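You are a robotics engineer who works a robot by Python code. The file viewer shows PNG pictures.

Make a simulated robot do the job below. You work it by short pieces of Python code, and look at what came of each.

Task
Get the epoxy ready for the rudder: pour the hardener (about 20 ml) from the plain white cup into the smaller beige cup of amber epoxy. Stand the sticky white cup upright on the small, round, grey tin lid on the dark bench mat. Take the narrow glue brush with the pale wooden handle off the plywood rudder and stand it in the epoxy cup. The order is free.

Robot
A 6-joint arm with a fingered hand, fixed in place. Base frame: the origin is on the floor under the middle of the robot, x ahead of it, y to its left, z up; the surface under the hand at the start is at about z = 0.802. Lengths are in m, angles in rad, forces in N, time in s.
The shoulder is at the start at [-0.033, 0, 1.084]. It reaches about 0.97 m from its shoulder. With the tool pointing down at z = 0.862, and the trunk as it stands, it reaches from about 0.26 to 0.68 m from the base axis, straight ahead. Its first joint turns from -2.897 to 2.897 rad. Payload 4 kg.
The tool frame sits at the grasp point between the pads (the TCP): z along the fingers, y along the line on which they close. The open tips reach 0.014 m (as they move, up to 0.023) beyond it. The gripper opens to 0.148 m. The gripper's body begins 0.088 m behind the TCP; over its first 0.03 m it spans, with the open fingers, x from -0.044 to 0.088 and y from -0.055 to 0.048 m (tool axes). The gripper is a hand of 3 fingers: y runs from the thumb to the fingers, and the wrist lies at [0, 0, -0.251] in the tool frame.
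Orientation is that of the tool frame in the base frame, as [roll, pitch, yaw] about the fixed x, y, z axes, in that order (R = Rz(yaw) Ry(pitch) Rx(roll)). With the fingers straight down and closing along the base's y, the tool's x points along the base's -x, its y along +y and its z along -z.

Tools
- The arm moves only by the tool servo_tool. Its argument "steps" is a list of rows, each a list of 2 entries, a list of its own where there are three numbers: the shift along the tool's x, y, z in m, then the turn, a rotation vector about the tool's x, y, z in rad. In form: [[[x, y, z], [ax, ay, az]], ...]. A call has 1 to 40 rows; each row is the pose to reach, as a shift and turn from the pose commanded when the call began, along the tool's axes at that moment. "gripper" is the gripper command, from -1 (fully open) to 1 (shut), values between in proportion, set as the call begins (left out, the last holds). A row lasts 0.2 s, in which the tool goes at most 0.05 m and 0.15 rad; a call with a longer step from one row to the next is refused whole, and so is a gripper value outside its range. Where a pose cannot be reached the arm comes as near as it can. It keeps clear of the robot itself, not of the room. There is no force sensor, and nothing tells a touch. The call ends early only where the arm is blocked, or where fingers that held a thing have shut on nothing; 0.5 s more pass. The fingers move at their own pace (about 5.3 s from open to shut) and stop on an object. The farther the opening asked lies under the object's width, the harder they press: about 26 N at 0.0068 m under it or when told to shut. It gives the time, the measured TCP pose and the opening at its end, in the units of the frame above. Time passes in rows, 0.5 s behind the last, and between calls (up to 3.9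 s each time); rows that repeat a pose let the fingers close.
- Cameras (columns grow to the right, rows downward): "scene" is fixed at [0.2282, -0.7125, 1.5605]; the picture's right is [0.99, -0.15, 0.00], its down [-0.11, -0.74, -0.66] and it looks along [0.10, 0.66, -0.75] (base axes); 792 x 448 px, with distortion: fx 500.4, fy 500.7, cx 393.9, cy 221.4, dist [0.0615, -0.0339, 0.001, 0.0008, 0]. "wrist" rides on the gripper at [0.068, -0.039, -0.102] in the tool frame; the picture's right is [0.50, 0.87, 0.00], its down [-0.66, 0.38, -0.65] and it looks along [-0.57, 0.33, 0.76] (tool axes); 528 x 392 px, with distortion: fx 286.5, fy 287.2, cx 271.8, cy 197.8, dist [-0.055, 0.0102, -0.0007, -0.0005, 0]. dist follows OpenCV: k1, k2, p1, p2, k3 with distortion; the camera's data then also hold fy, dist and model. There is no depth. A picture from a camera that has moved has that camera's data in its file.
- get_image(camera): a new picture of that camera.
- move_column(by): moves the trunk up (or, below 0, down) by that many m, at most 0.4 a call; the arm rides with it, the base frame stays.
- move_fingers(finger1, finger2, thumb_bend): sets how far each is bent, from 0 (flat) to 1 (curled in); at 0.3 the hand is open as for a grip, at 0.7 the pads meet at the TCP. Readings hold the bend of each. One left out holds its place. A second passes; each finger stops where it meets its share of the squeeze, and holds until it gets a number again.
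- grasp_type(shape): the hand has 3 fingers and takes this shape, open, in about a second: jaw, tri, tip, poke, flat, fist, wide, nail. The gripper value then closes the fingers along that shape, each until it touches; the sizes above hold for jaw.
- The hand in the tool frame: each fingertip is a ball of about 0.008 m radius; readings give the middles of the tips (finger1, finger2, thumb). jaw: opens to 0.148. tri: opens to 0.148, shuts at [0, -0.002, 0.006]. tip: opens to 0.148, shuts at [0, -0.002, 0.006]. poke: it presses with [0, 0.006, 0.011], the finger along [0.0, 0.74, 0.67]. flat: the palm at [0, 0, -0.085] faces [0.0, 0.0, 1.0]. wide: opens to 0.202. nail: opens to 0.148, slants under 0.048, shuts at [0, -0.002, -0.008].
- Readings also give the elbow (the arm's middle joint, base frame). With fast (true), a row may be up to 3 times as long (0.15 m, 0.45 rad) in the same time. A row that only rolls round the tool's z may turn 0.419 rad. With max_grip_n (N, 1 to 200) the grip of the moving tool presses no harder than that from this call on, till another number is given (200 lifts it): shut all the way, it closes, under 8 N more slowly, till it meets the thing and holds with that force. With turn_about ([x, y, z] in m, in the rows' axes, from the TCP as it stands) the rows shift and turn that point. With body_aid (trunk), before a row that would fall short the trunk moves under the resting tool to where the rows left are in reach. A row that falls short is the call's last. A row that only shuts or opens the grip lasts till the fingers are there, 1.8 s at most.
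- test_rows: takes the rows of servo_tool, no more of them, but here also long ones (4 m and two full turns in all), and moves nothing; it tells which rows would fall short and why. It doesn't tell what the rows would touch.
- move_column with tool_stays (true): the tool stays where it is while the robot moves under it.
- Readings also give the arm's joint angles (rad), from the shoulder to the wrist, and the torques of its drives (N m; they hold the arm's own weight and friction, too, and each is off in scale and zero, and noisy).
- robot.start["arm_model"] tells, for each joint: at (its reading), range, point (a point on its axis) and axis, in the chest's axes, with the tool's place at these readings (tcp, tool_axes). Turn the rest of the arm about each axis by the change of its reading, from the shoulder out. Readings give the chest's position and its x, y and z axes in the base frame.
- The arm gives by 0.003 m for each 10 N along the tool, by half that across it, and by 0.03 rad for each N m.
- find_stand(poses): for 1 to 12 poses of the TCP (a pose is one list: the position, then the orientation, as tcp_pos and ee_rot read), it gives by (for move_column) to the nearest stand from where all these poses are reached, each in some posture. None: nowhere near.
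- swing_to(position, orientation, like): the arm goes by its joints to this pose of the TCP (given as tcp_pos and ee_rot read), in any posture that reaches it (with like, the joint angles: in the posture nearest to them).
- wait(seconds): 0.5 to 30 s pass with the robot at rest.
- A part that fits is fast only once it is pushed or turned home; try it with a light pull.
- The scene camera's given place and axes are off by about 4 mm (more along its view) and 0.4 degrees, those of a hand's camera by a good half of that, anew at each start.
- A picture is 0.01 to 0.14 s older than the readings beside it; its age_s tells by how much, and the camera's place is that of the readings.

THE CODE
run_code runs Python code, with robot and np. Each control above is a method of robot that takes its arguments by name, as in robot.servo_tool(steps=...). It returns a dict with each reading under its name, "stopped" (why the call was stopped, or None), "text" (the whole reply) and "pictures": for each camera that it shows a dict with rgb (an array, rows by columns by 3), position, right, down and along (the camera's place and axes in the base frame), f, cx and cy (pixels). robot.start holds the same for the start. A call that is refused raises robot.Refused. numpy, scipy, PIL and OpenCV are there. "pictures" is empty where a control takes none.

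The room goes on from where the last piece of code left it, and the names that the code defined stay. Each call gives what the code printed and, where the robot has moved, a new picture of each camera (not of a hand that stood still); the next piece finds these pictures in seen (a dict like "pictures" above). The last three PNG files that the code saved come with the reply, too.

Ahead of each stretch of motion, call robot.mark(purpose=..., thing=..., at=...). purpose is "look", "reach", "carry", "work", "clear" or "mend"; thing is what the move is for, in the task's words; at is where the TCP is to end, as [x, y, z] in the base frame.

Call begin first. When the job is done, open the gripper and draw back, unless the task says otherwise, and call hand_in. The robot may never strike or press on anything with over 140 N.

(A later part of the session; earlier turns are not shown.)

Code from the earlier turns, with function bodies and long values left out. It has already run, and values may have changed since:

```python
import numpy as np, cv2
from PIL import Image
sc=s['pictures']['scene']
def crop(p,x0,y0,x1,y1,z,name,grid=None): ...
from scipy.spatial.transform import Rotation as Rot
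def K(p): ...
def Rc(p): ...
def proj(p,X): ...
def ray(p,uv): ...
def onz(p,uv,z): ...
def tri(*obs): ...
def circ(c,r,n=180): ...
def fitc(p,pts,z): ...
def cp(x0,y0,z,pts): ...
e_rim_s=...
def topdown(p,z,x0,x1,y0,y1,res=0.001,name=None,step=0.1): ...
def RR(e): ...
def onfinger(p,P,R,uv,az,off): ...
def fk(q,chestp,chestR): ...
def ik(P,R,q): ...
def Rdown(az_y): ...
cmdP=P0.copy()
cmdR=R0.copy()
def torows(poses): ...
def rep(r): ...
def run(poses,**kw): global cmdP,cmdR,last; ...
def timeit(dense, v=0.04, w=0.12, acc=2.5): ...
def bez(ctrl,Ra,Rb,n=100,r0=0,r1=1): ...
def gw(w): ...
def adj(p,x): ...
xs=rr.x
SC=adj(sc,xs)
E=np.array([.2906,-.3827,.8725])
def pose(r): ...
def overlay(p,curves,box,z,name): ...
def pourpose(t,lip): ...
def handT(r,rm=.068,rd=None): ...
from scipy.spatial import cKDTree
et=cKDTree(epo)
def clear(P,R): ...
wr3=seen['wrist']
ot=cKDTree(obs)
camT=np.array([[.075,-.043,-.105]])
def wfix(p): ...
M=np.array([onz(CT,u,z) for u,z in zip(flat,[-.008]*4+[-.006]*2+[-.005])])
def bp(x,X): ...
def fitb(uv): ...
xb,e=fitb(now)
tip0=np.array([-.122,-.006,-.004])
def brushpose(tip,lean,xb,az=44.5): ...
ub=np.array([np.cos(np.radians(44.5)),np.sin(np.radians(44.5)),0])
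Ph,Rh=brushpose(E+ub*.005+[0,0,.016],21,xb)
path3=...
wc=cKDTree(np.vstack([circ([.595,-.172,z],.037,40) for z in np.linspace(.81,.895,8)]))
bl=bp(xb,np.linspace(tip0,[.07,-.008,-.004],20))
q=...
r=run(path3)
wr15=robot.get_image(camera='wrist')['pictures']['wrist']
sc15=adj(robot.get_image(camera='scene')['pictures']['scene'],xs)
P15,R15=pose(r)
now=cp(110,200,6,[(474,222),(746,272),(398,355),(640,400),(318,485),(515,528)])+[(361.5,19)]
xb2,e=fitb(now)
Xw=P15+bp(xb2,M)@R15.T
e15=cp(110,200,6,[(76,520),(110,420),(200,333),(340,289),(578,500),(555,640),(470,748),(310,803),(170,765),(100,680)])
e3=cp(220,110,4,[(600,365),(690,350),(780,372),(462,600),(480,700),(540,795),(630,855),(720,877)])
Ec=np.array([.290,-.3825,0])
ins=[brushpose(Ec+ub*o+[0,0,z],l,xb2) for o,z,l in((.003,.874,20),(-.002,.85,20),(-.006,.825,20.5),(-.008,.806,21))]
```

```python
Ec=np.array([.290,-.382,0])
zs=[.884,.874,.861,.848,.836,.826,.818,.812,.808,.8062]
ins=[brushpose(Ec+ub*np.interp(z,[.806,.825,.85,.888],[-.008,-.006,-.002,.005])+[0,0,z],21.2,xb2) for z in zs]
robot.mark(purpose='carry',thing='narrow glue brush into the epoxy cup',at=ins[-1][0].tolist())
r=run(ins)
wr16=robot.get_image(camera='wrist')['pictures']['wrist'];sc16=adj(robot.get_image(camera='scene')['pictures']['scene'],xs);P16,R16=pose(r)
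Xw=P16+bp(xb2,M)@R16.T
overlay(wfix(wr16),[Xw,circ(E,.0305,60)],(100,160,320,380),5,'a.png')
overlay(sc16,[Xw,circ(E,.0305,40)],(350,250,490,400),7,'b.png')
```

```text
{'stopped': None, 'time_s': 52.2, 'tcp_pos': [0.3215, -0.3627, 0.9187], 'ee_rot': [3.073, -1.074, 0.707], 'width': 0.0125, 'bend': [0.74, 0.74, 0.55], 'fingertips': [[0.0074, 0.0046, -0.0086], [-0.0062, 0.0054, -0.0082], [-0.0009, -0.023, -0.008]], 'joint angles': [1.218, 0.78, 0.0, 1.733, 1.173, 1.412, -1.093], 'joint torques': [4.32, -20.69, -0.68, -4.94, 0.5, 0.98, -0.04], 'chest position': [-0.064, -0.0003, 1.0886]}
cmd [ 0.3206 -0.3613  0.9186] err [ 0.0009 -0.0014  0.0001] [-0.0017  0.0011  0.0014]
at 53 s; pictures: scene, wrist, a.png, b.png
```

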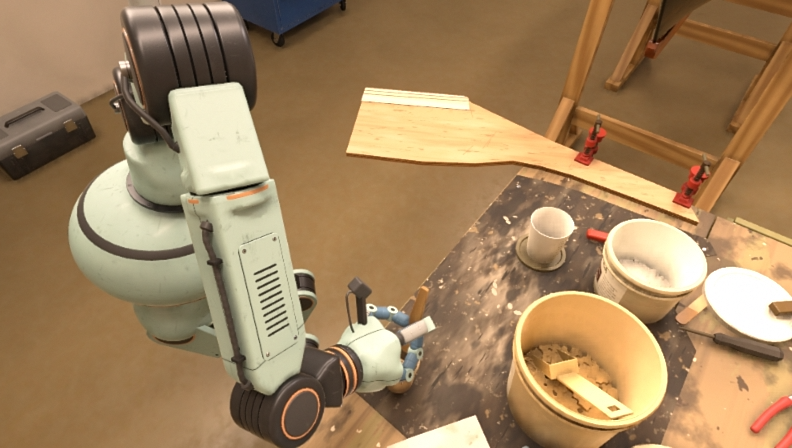

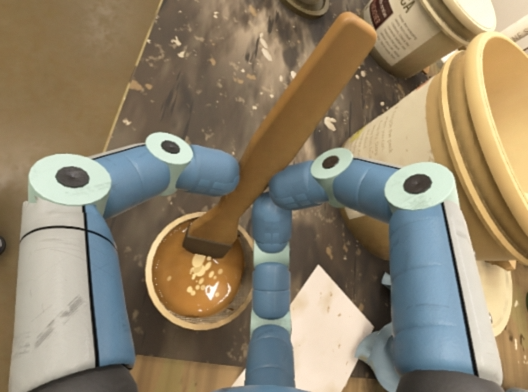

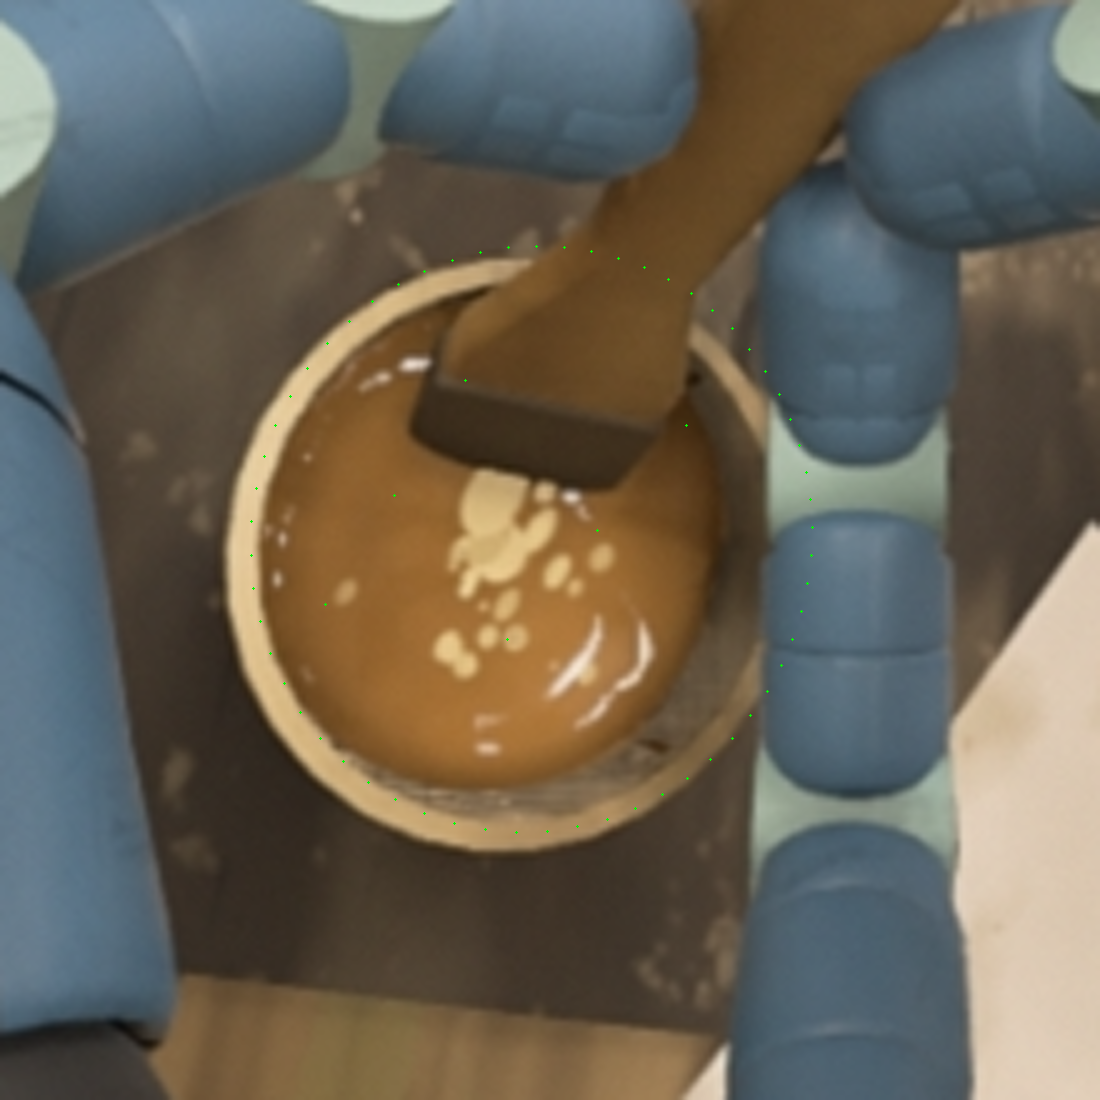

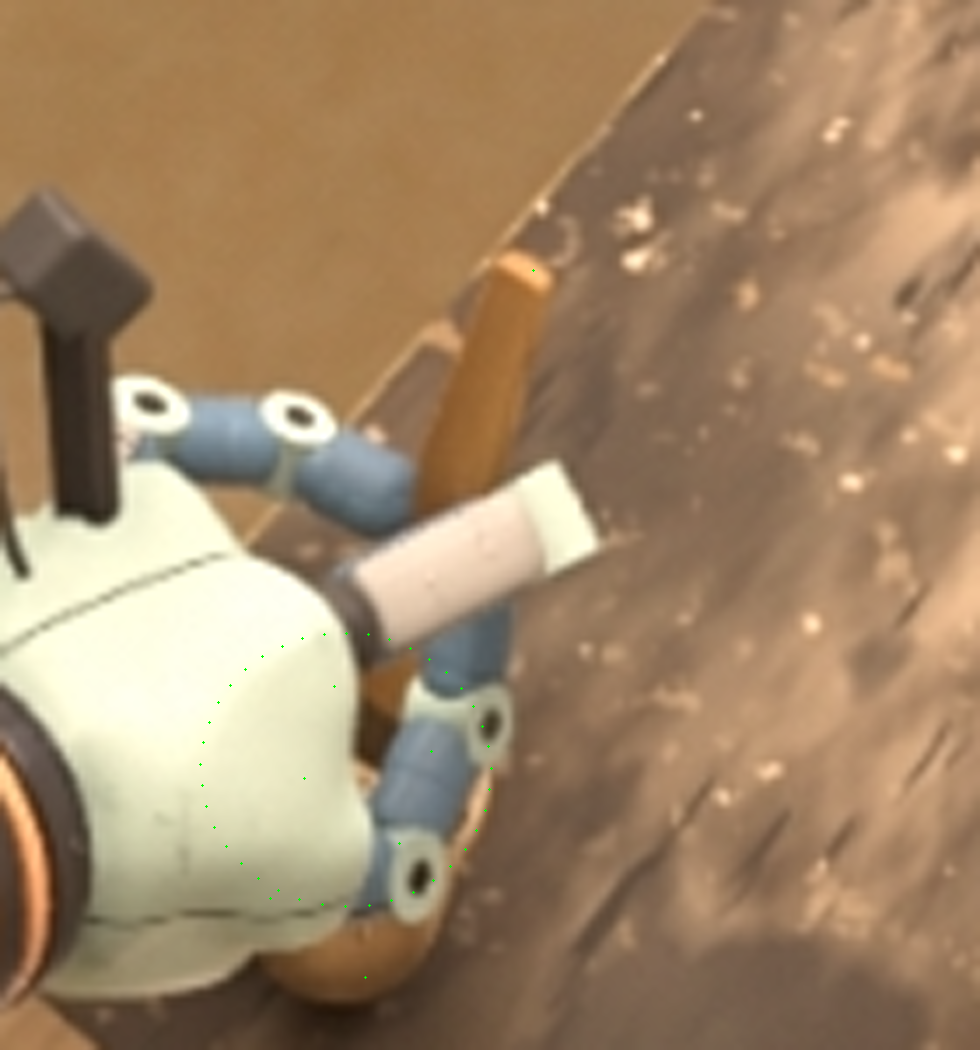

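```python
out=cmdP-cmdR[:,2]*.09+[0,0,.09]
robot.mark(purpose='clear',thing='narrow glue brush',at=out.tolist())
r=run([(cmdP,cmdR)],gripper=gw(.041))
```

```text
{'stopped': None, 'time_s': 55.0, 'tcp_pos': [0.3214, -0.3626, 0.919], 'ee_rot': [3.071, -1.074, 0.707], 'width': 0.0401, 'bend': [0.63, 0.63, 0.51], 'fingertips': [[0.0239, 0.0143, -0.0078], [-0.0244, 0.0139, -0.0081], [0.0002, -0.0294, -0.0083]], 'joint angles': [1.218, 0.778, 0.0, 1.733, 1.173, 1.412, -1.093], 'joint torques': [4.07, -20.93, -1.09, -4.32, 0.5, 0.92, 0.0], 'chest position': [-0.064, -0.0002, 1.0886]}
cmd [ 0.3206 -0.3613  0.9186] err [ 0.0008 -0.0013  0.0004] [-0.0024  0.0005 -0.0004]
at 55 s; pictures: scene, wrist
```

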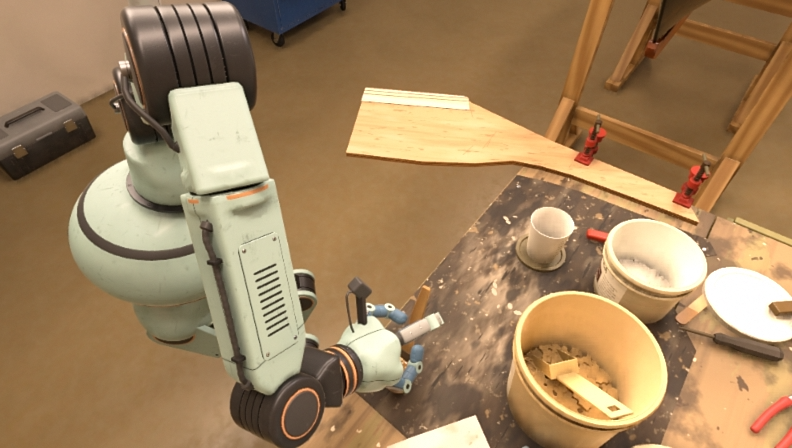

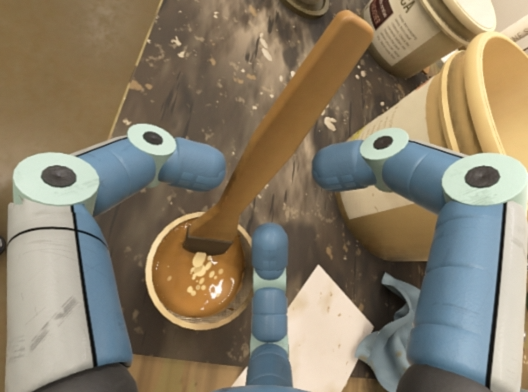

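```python
P17,R17=pose(last)
cl=[(et.query(P17+handT(*a)@R17.T)[0].min()-.01).round(4) for a in((.028,.063,.048),(.036,.065,.048),(.045,.067,.055))];print(cl)
zb=-cmdR[:,2];out=cmdP+zb*.085+[0,0,.11]
ps=timeit(bez([cmdP,cmdP+zb*.07+[0,0,.025],out],cmdR,cmdR),v=.03,acc=2)
tt=robot.test_rows(steps=torows(ps))['text'];print(tt)
robot.mark(purpose='clear',thing='narrow glue brush',at=out.tolist())
if tt.startswith('every row'):
    if min(cl)>.003: r=run(ps,gripper=-1)
    else:
        r=run(ps[:3]);r=run(ps[3:],gripper=-1)
```

```text
[np.float64(0.0093), np.float64(0.0072), np.float64(0.0012)]
every row is in reach
fingertips at the last pose, as now bent (base frame): [[0.272, -0.414, 1.095], [0.254, -0.429, 1.051], [0.237, -0.387, 1.071]]
{'stopped': None, 'time_s': 59.0, 'tcp_pos': [0.2898, -0.3822, 0.9622], 'ee_rot': [3.071, -1.072, 0.707], 'width': 0.0403, 'bend': [0.63, 0.63, 0.52], 'fingertips': [[0.0248, 0.014, -0.0083], [-0.0244, 0.0139, -0.0081], [0.0002, -0.0294, -0.0083]], 'joint angles': [1.297, 0.721, 0.0, 1.702, 1.103, 1.492, -1.031], 'joint torques': [3.66, -19.78, -0.94, -5.26, 0.63, 1.06, -0.02], 'chest position': [-0.0639, -0.0002, 1.0886]}
cmd [ 0.2911 -0.3828  0.9623] err [-0.0013  0.0006 -0.0001] [-0.0037  0.002  -0.0004]
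{'stopped': None, 'time_s': 60.3, 'tcp_pos': [0.2615, -0.4039, 1.069], 'ee_rot': [3.071, -1.072, 0.709], 'width': 0.1475, 'bend': [0.3, 0.3, 0.3], 'fingertips': [[0.0708, 0.0414, 0.0061], [-0.0711, 0.041, 0.0056], [0.0003, -0.082, 0.0061]], 'joint angles': [1.389, 0.588, 0.0, 1.599, 1.042, 1.667, -0.857], 'joint torques': [4.76, -19.73, -0.67, -5.51, 0.73, 0.96, 0.0], 'chest position': [-0.064, -0.0002, 1.0886]}
cmd [ 0.26   -0.4053  1.0688] err [0.0015 0.0014 0.0002] [-0.0037  0.002   0.0016]
at 60 s; pictures: scene, wrist
```

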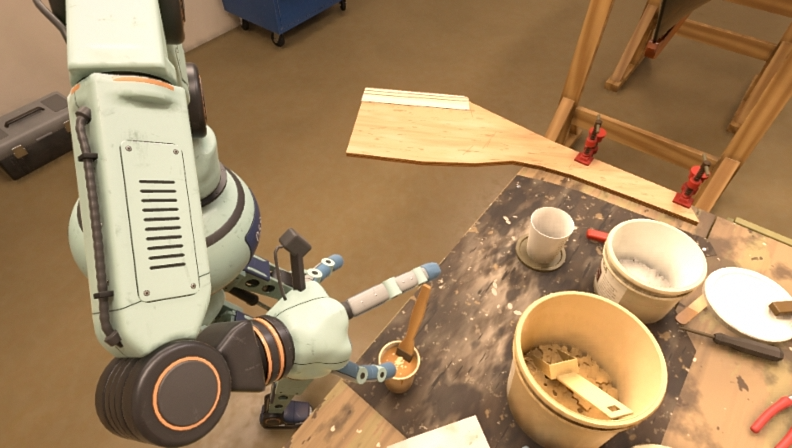

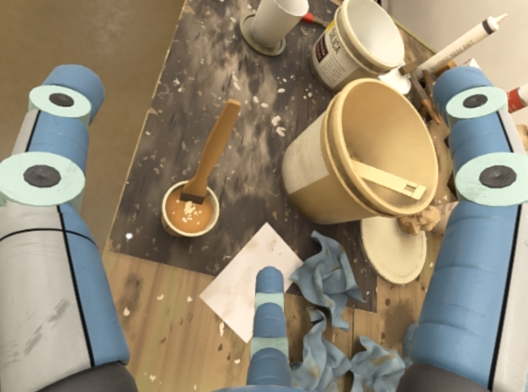

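```python
scF=robot.get_image(camera='scene')['pictures']['scene'];wrF=robot.get_image(camera='wrist')['pictures']['wrist']
Image.fromarray(np.hstack([cv2.resize(p['rgb'][190:430,350:590],None,fx=3,fy=3,interpolation=cv2.INTER_CUBIC) for p in(sc,scF)])).save('a.png')
crop(wrF,110,0,340,280,4,'b.png')
Image.fromarray(np.clip(np.abs(scF['rgb'].astype(int)-sc['rgb'])*3,0,255).astype('u1')).save('c.png')
```

```text
at 60 s; pictures: a.png, b.png, c.png
```

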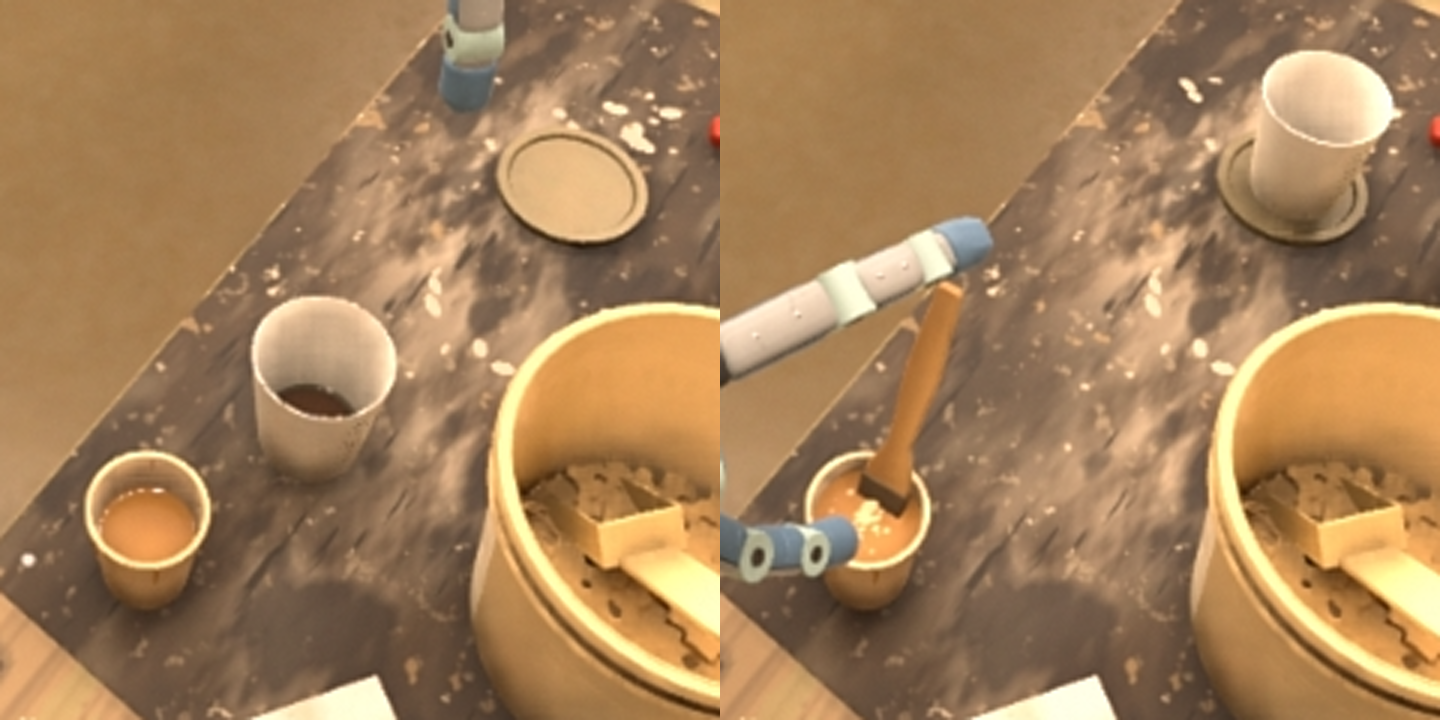

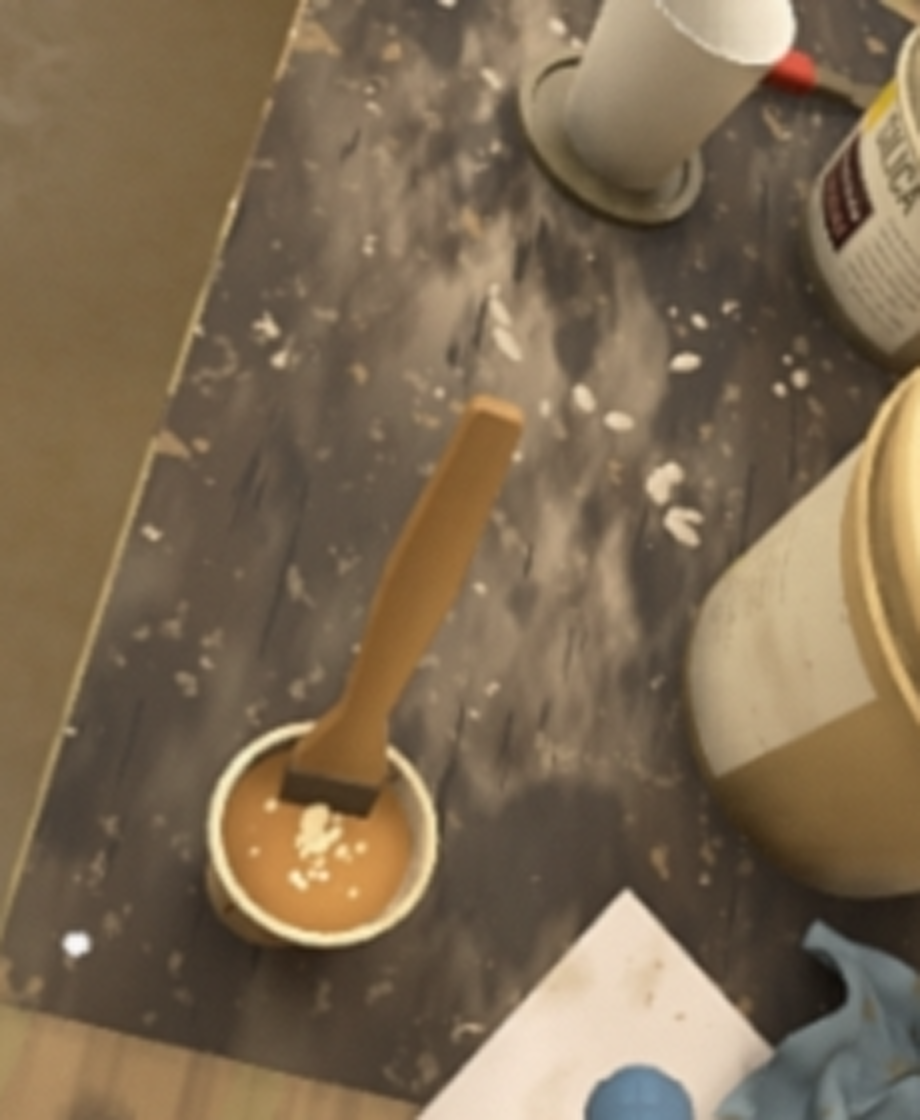

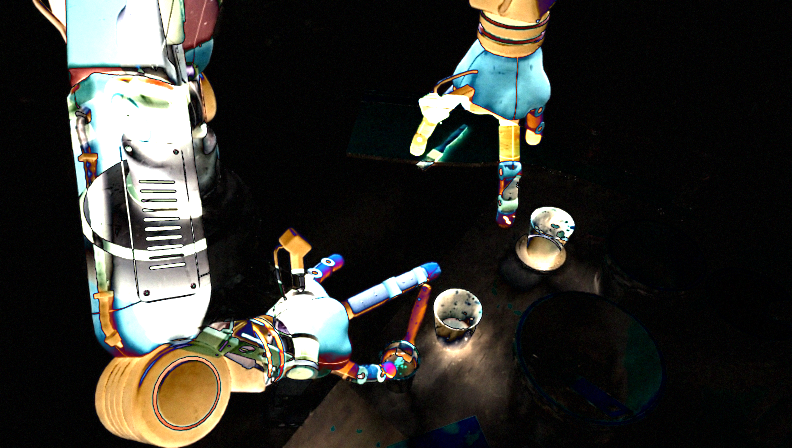

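Request:
hand_in()

```text
Handed in.
```

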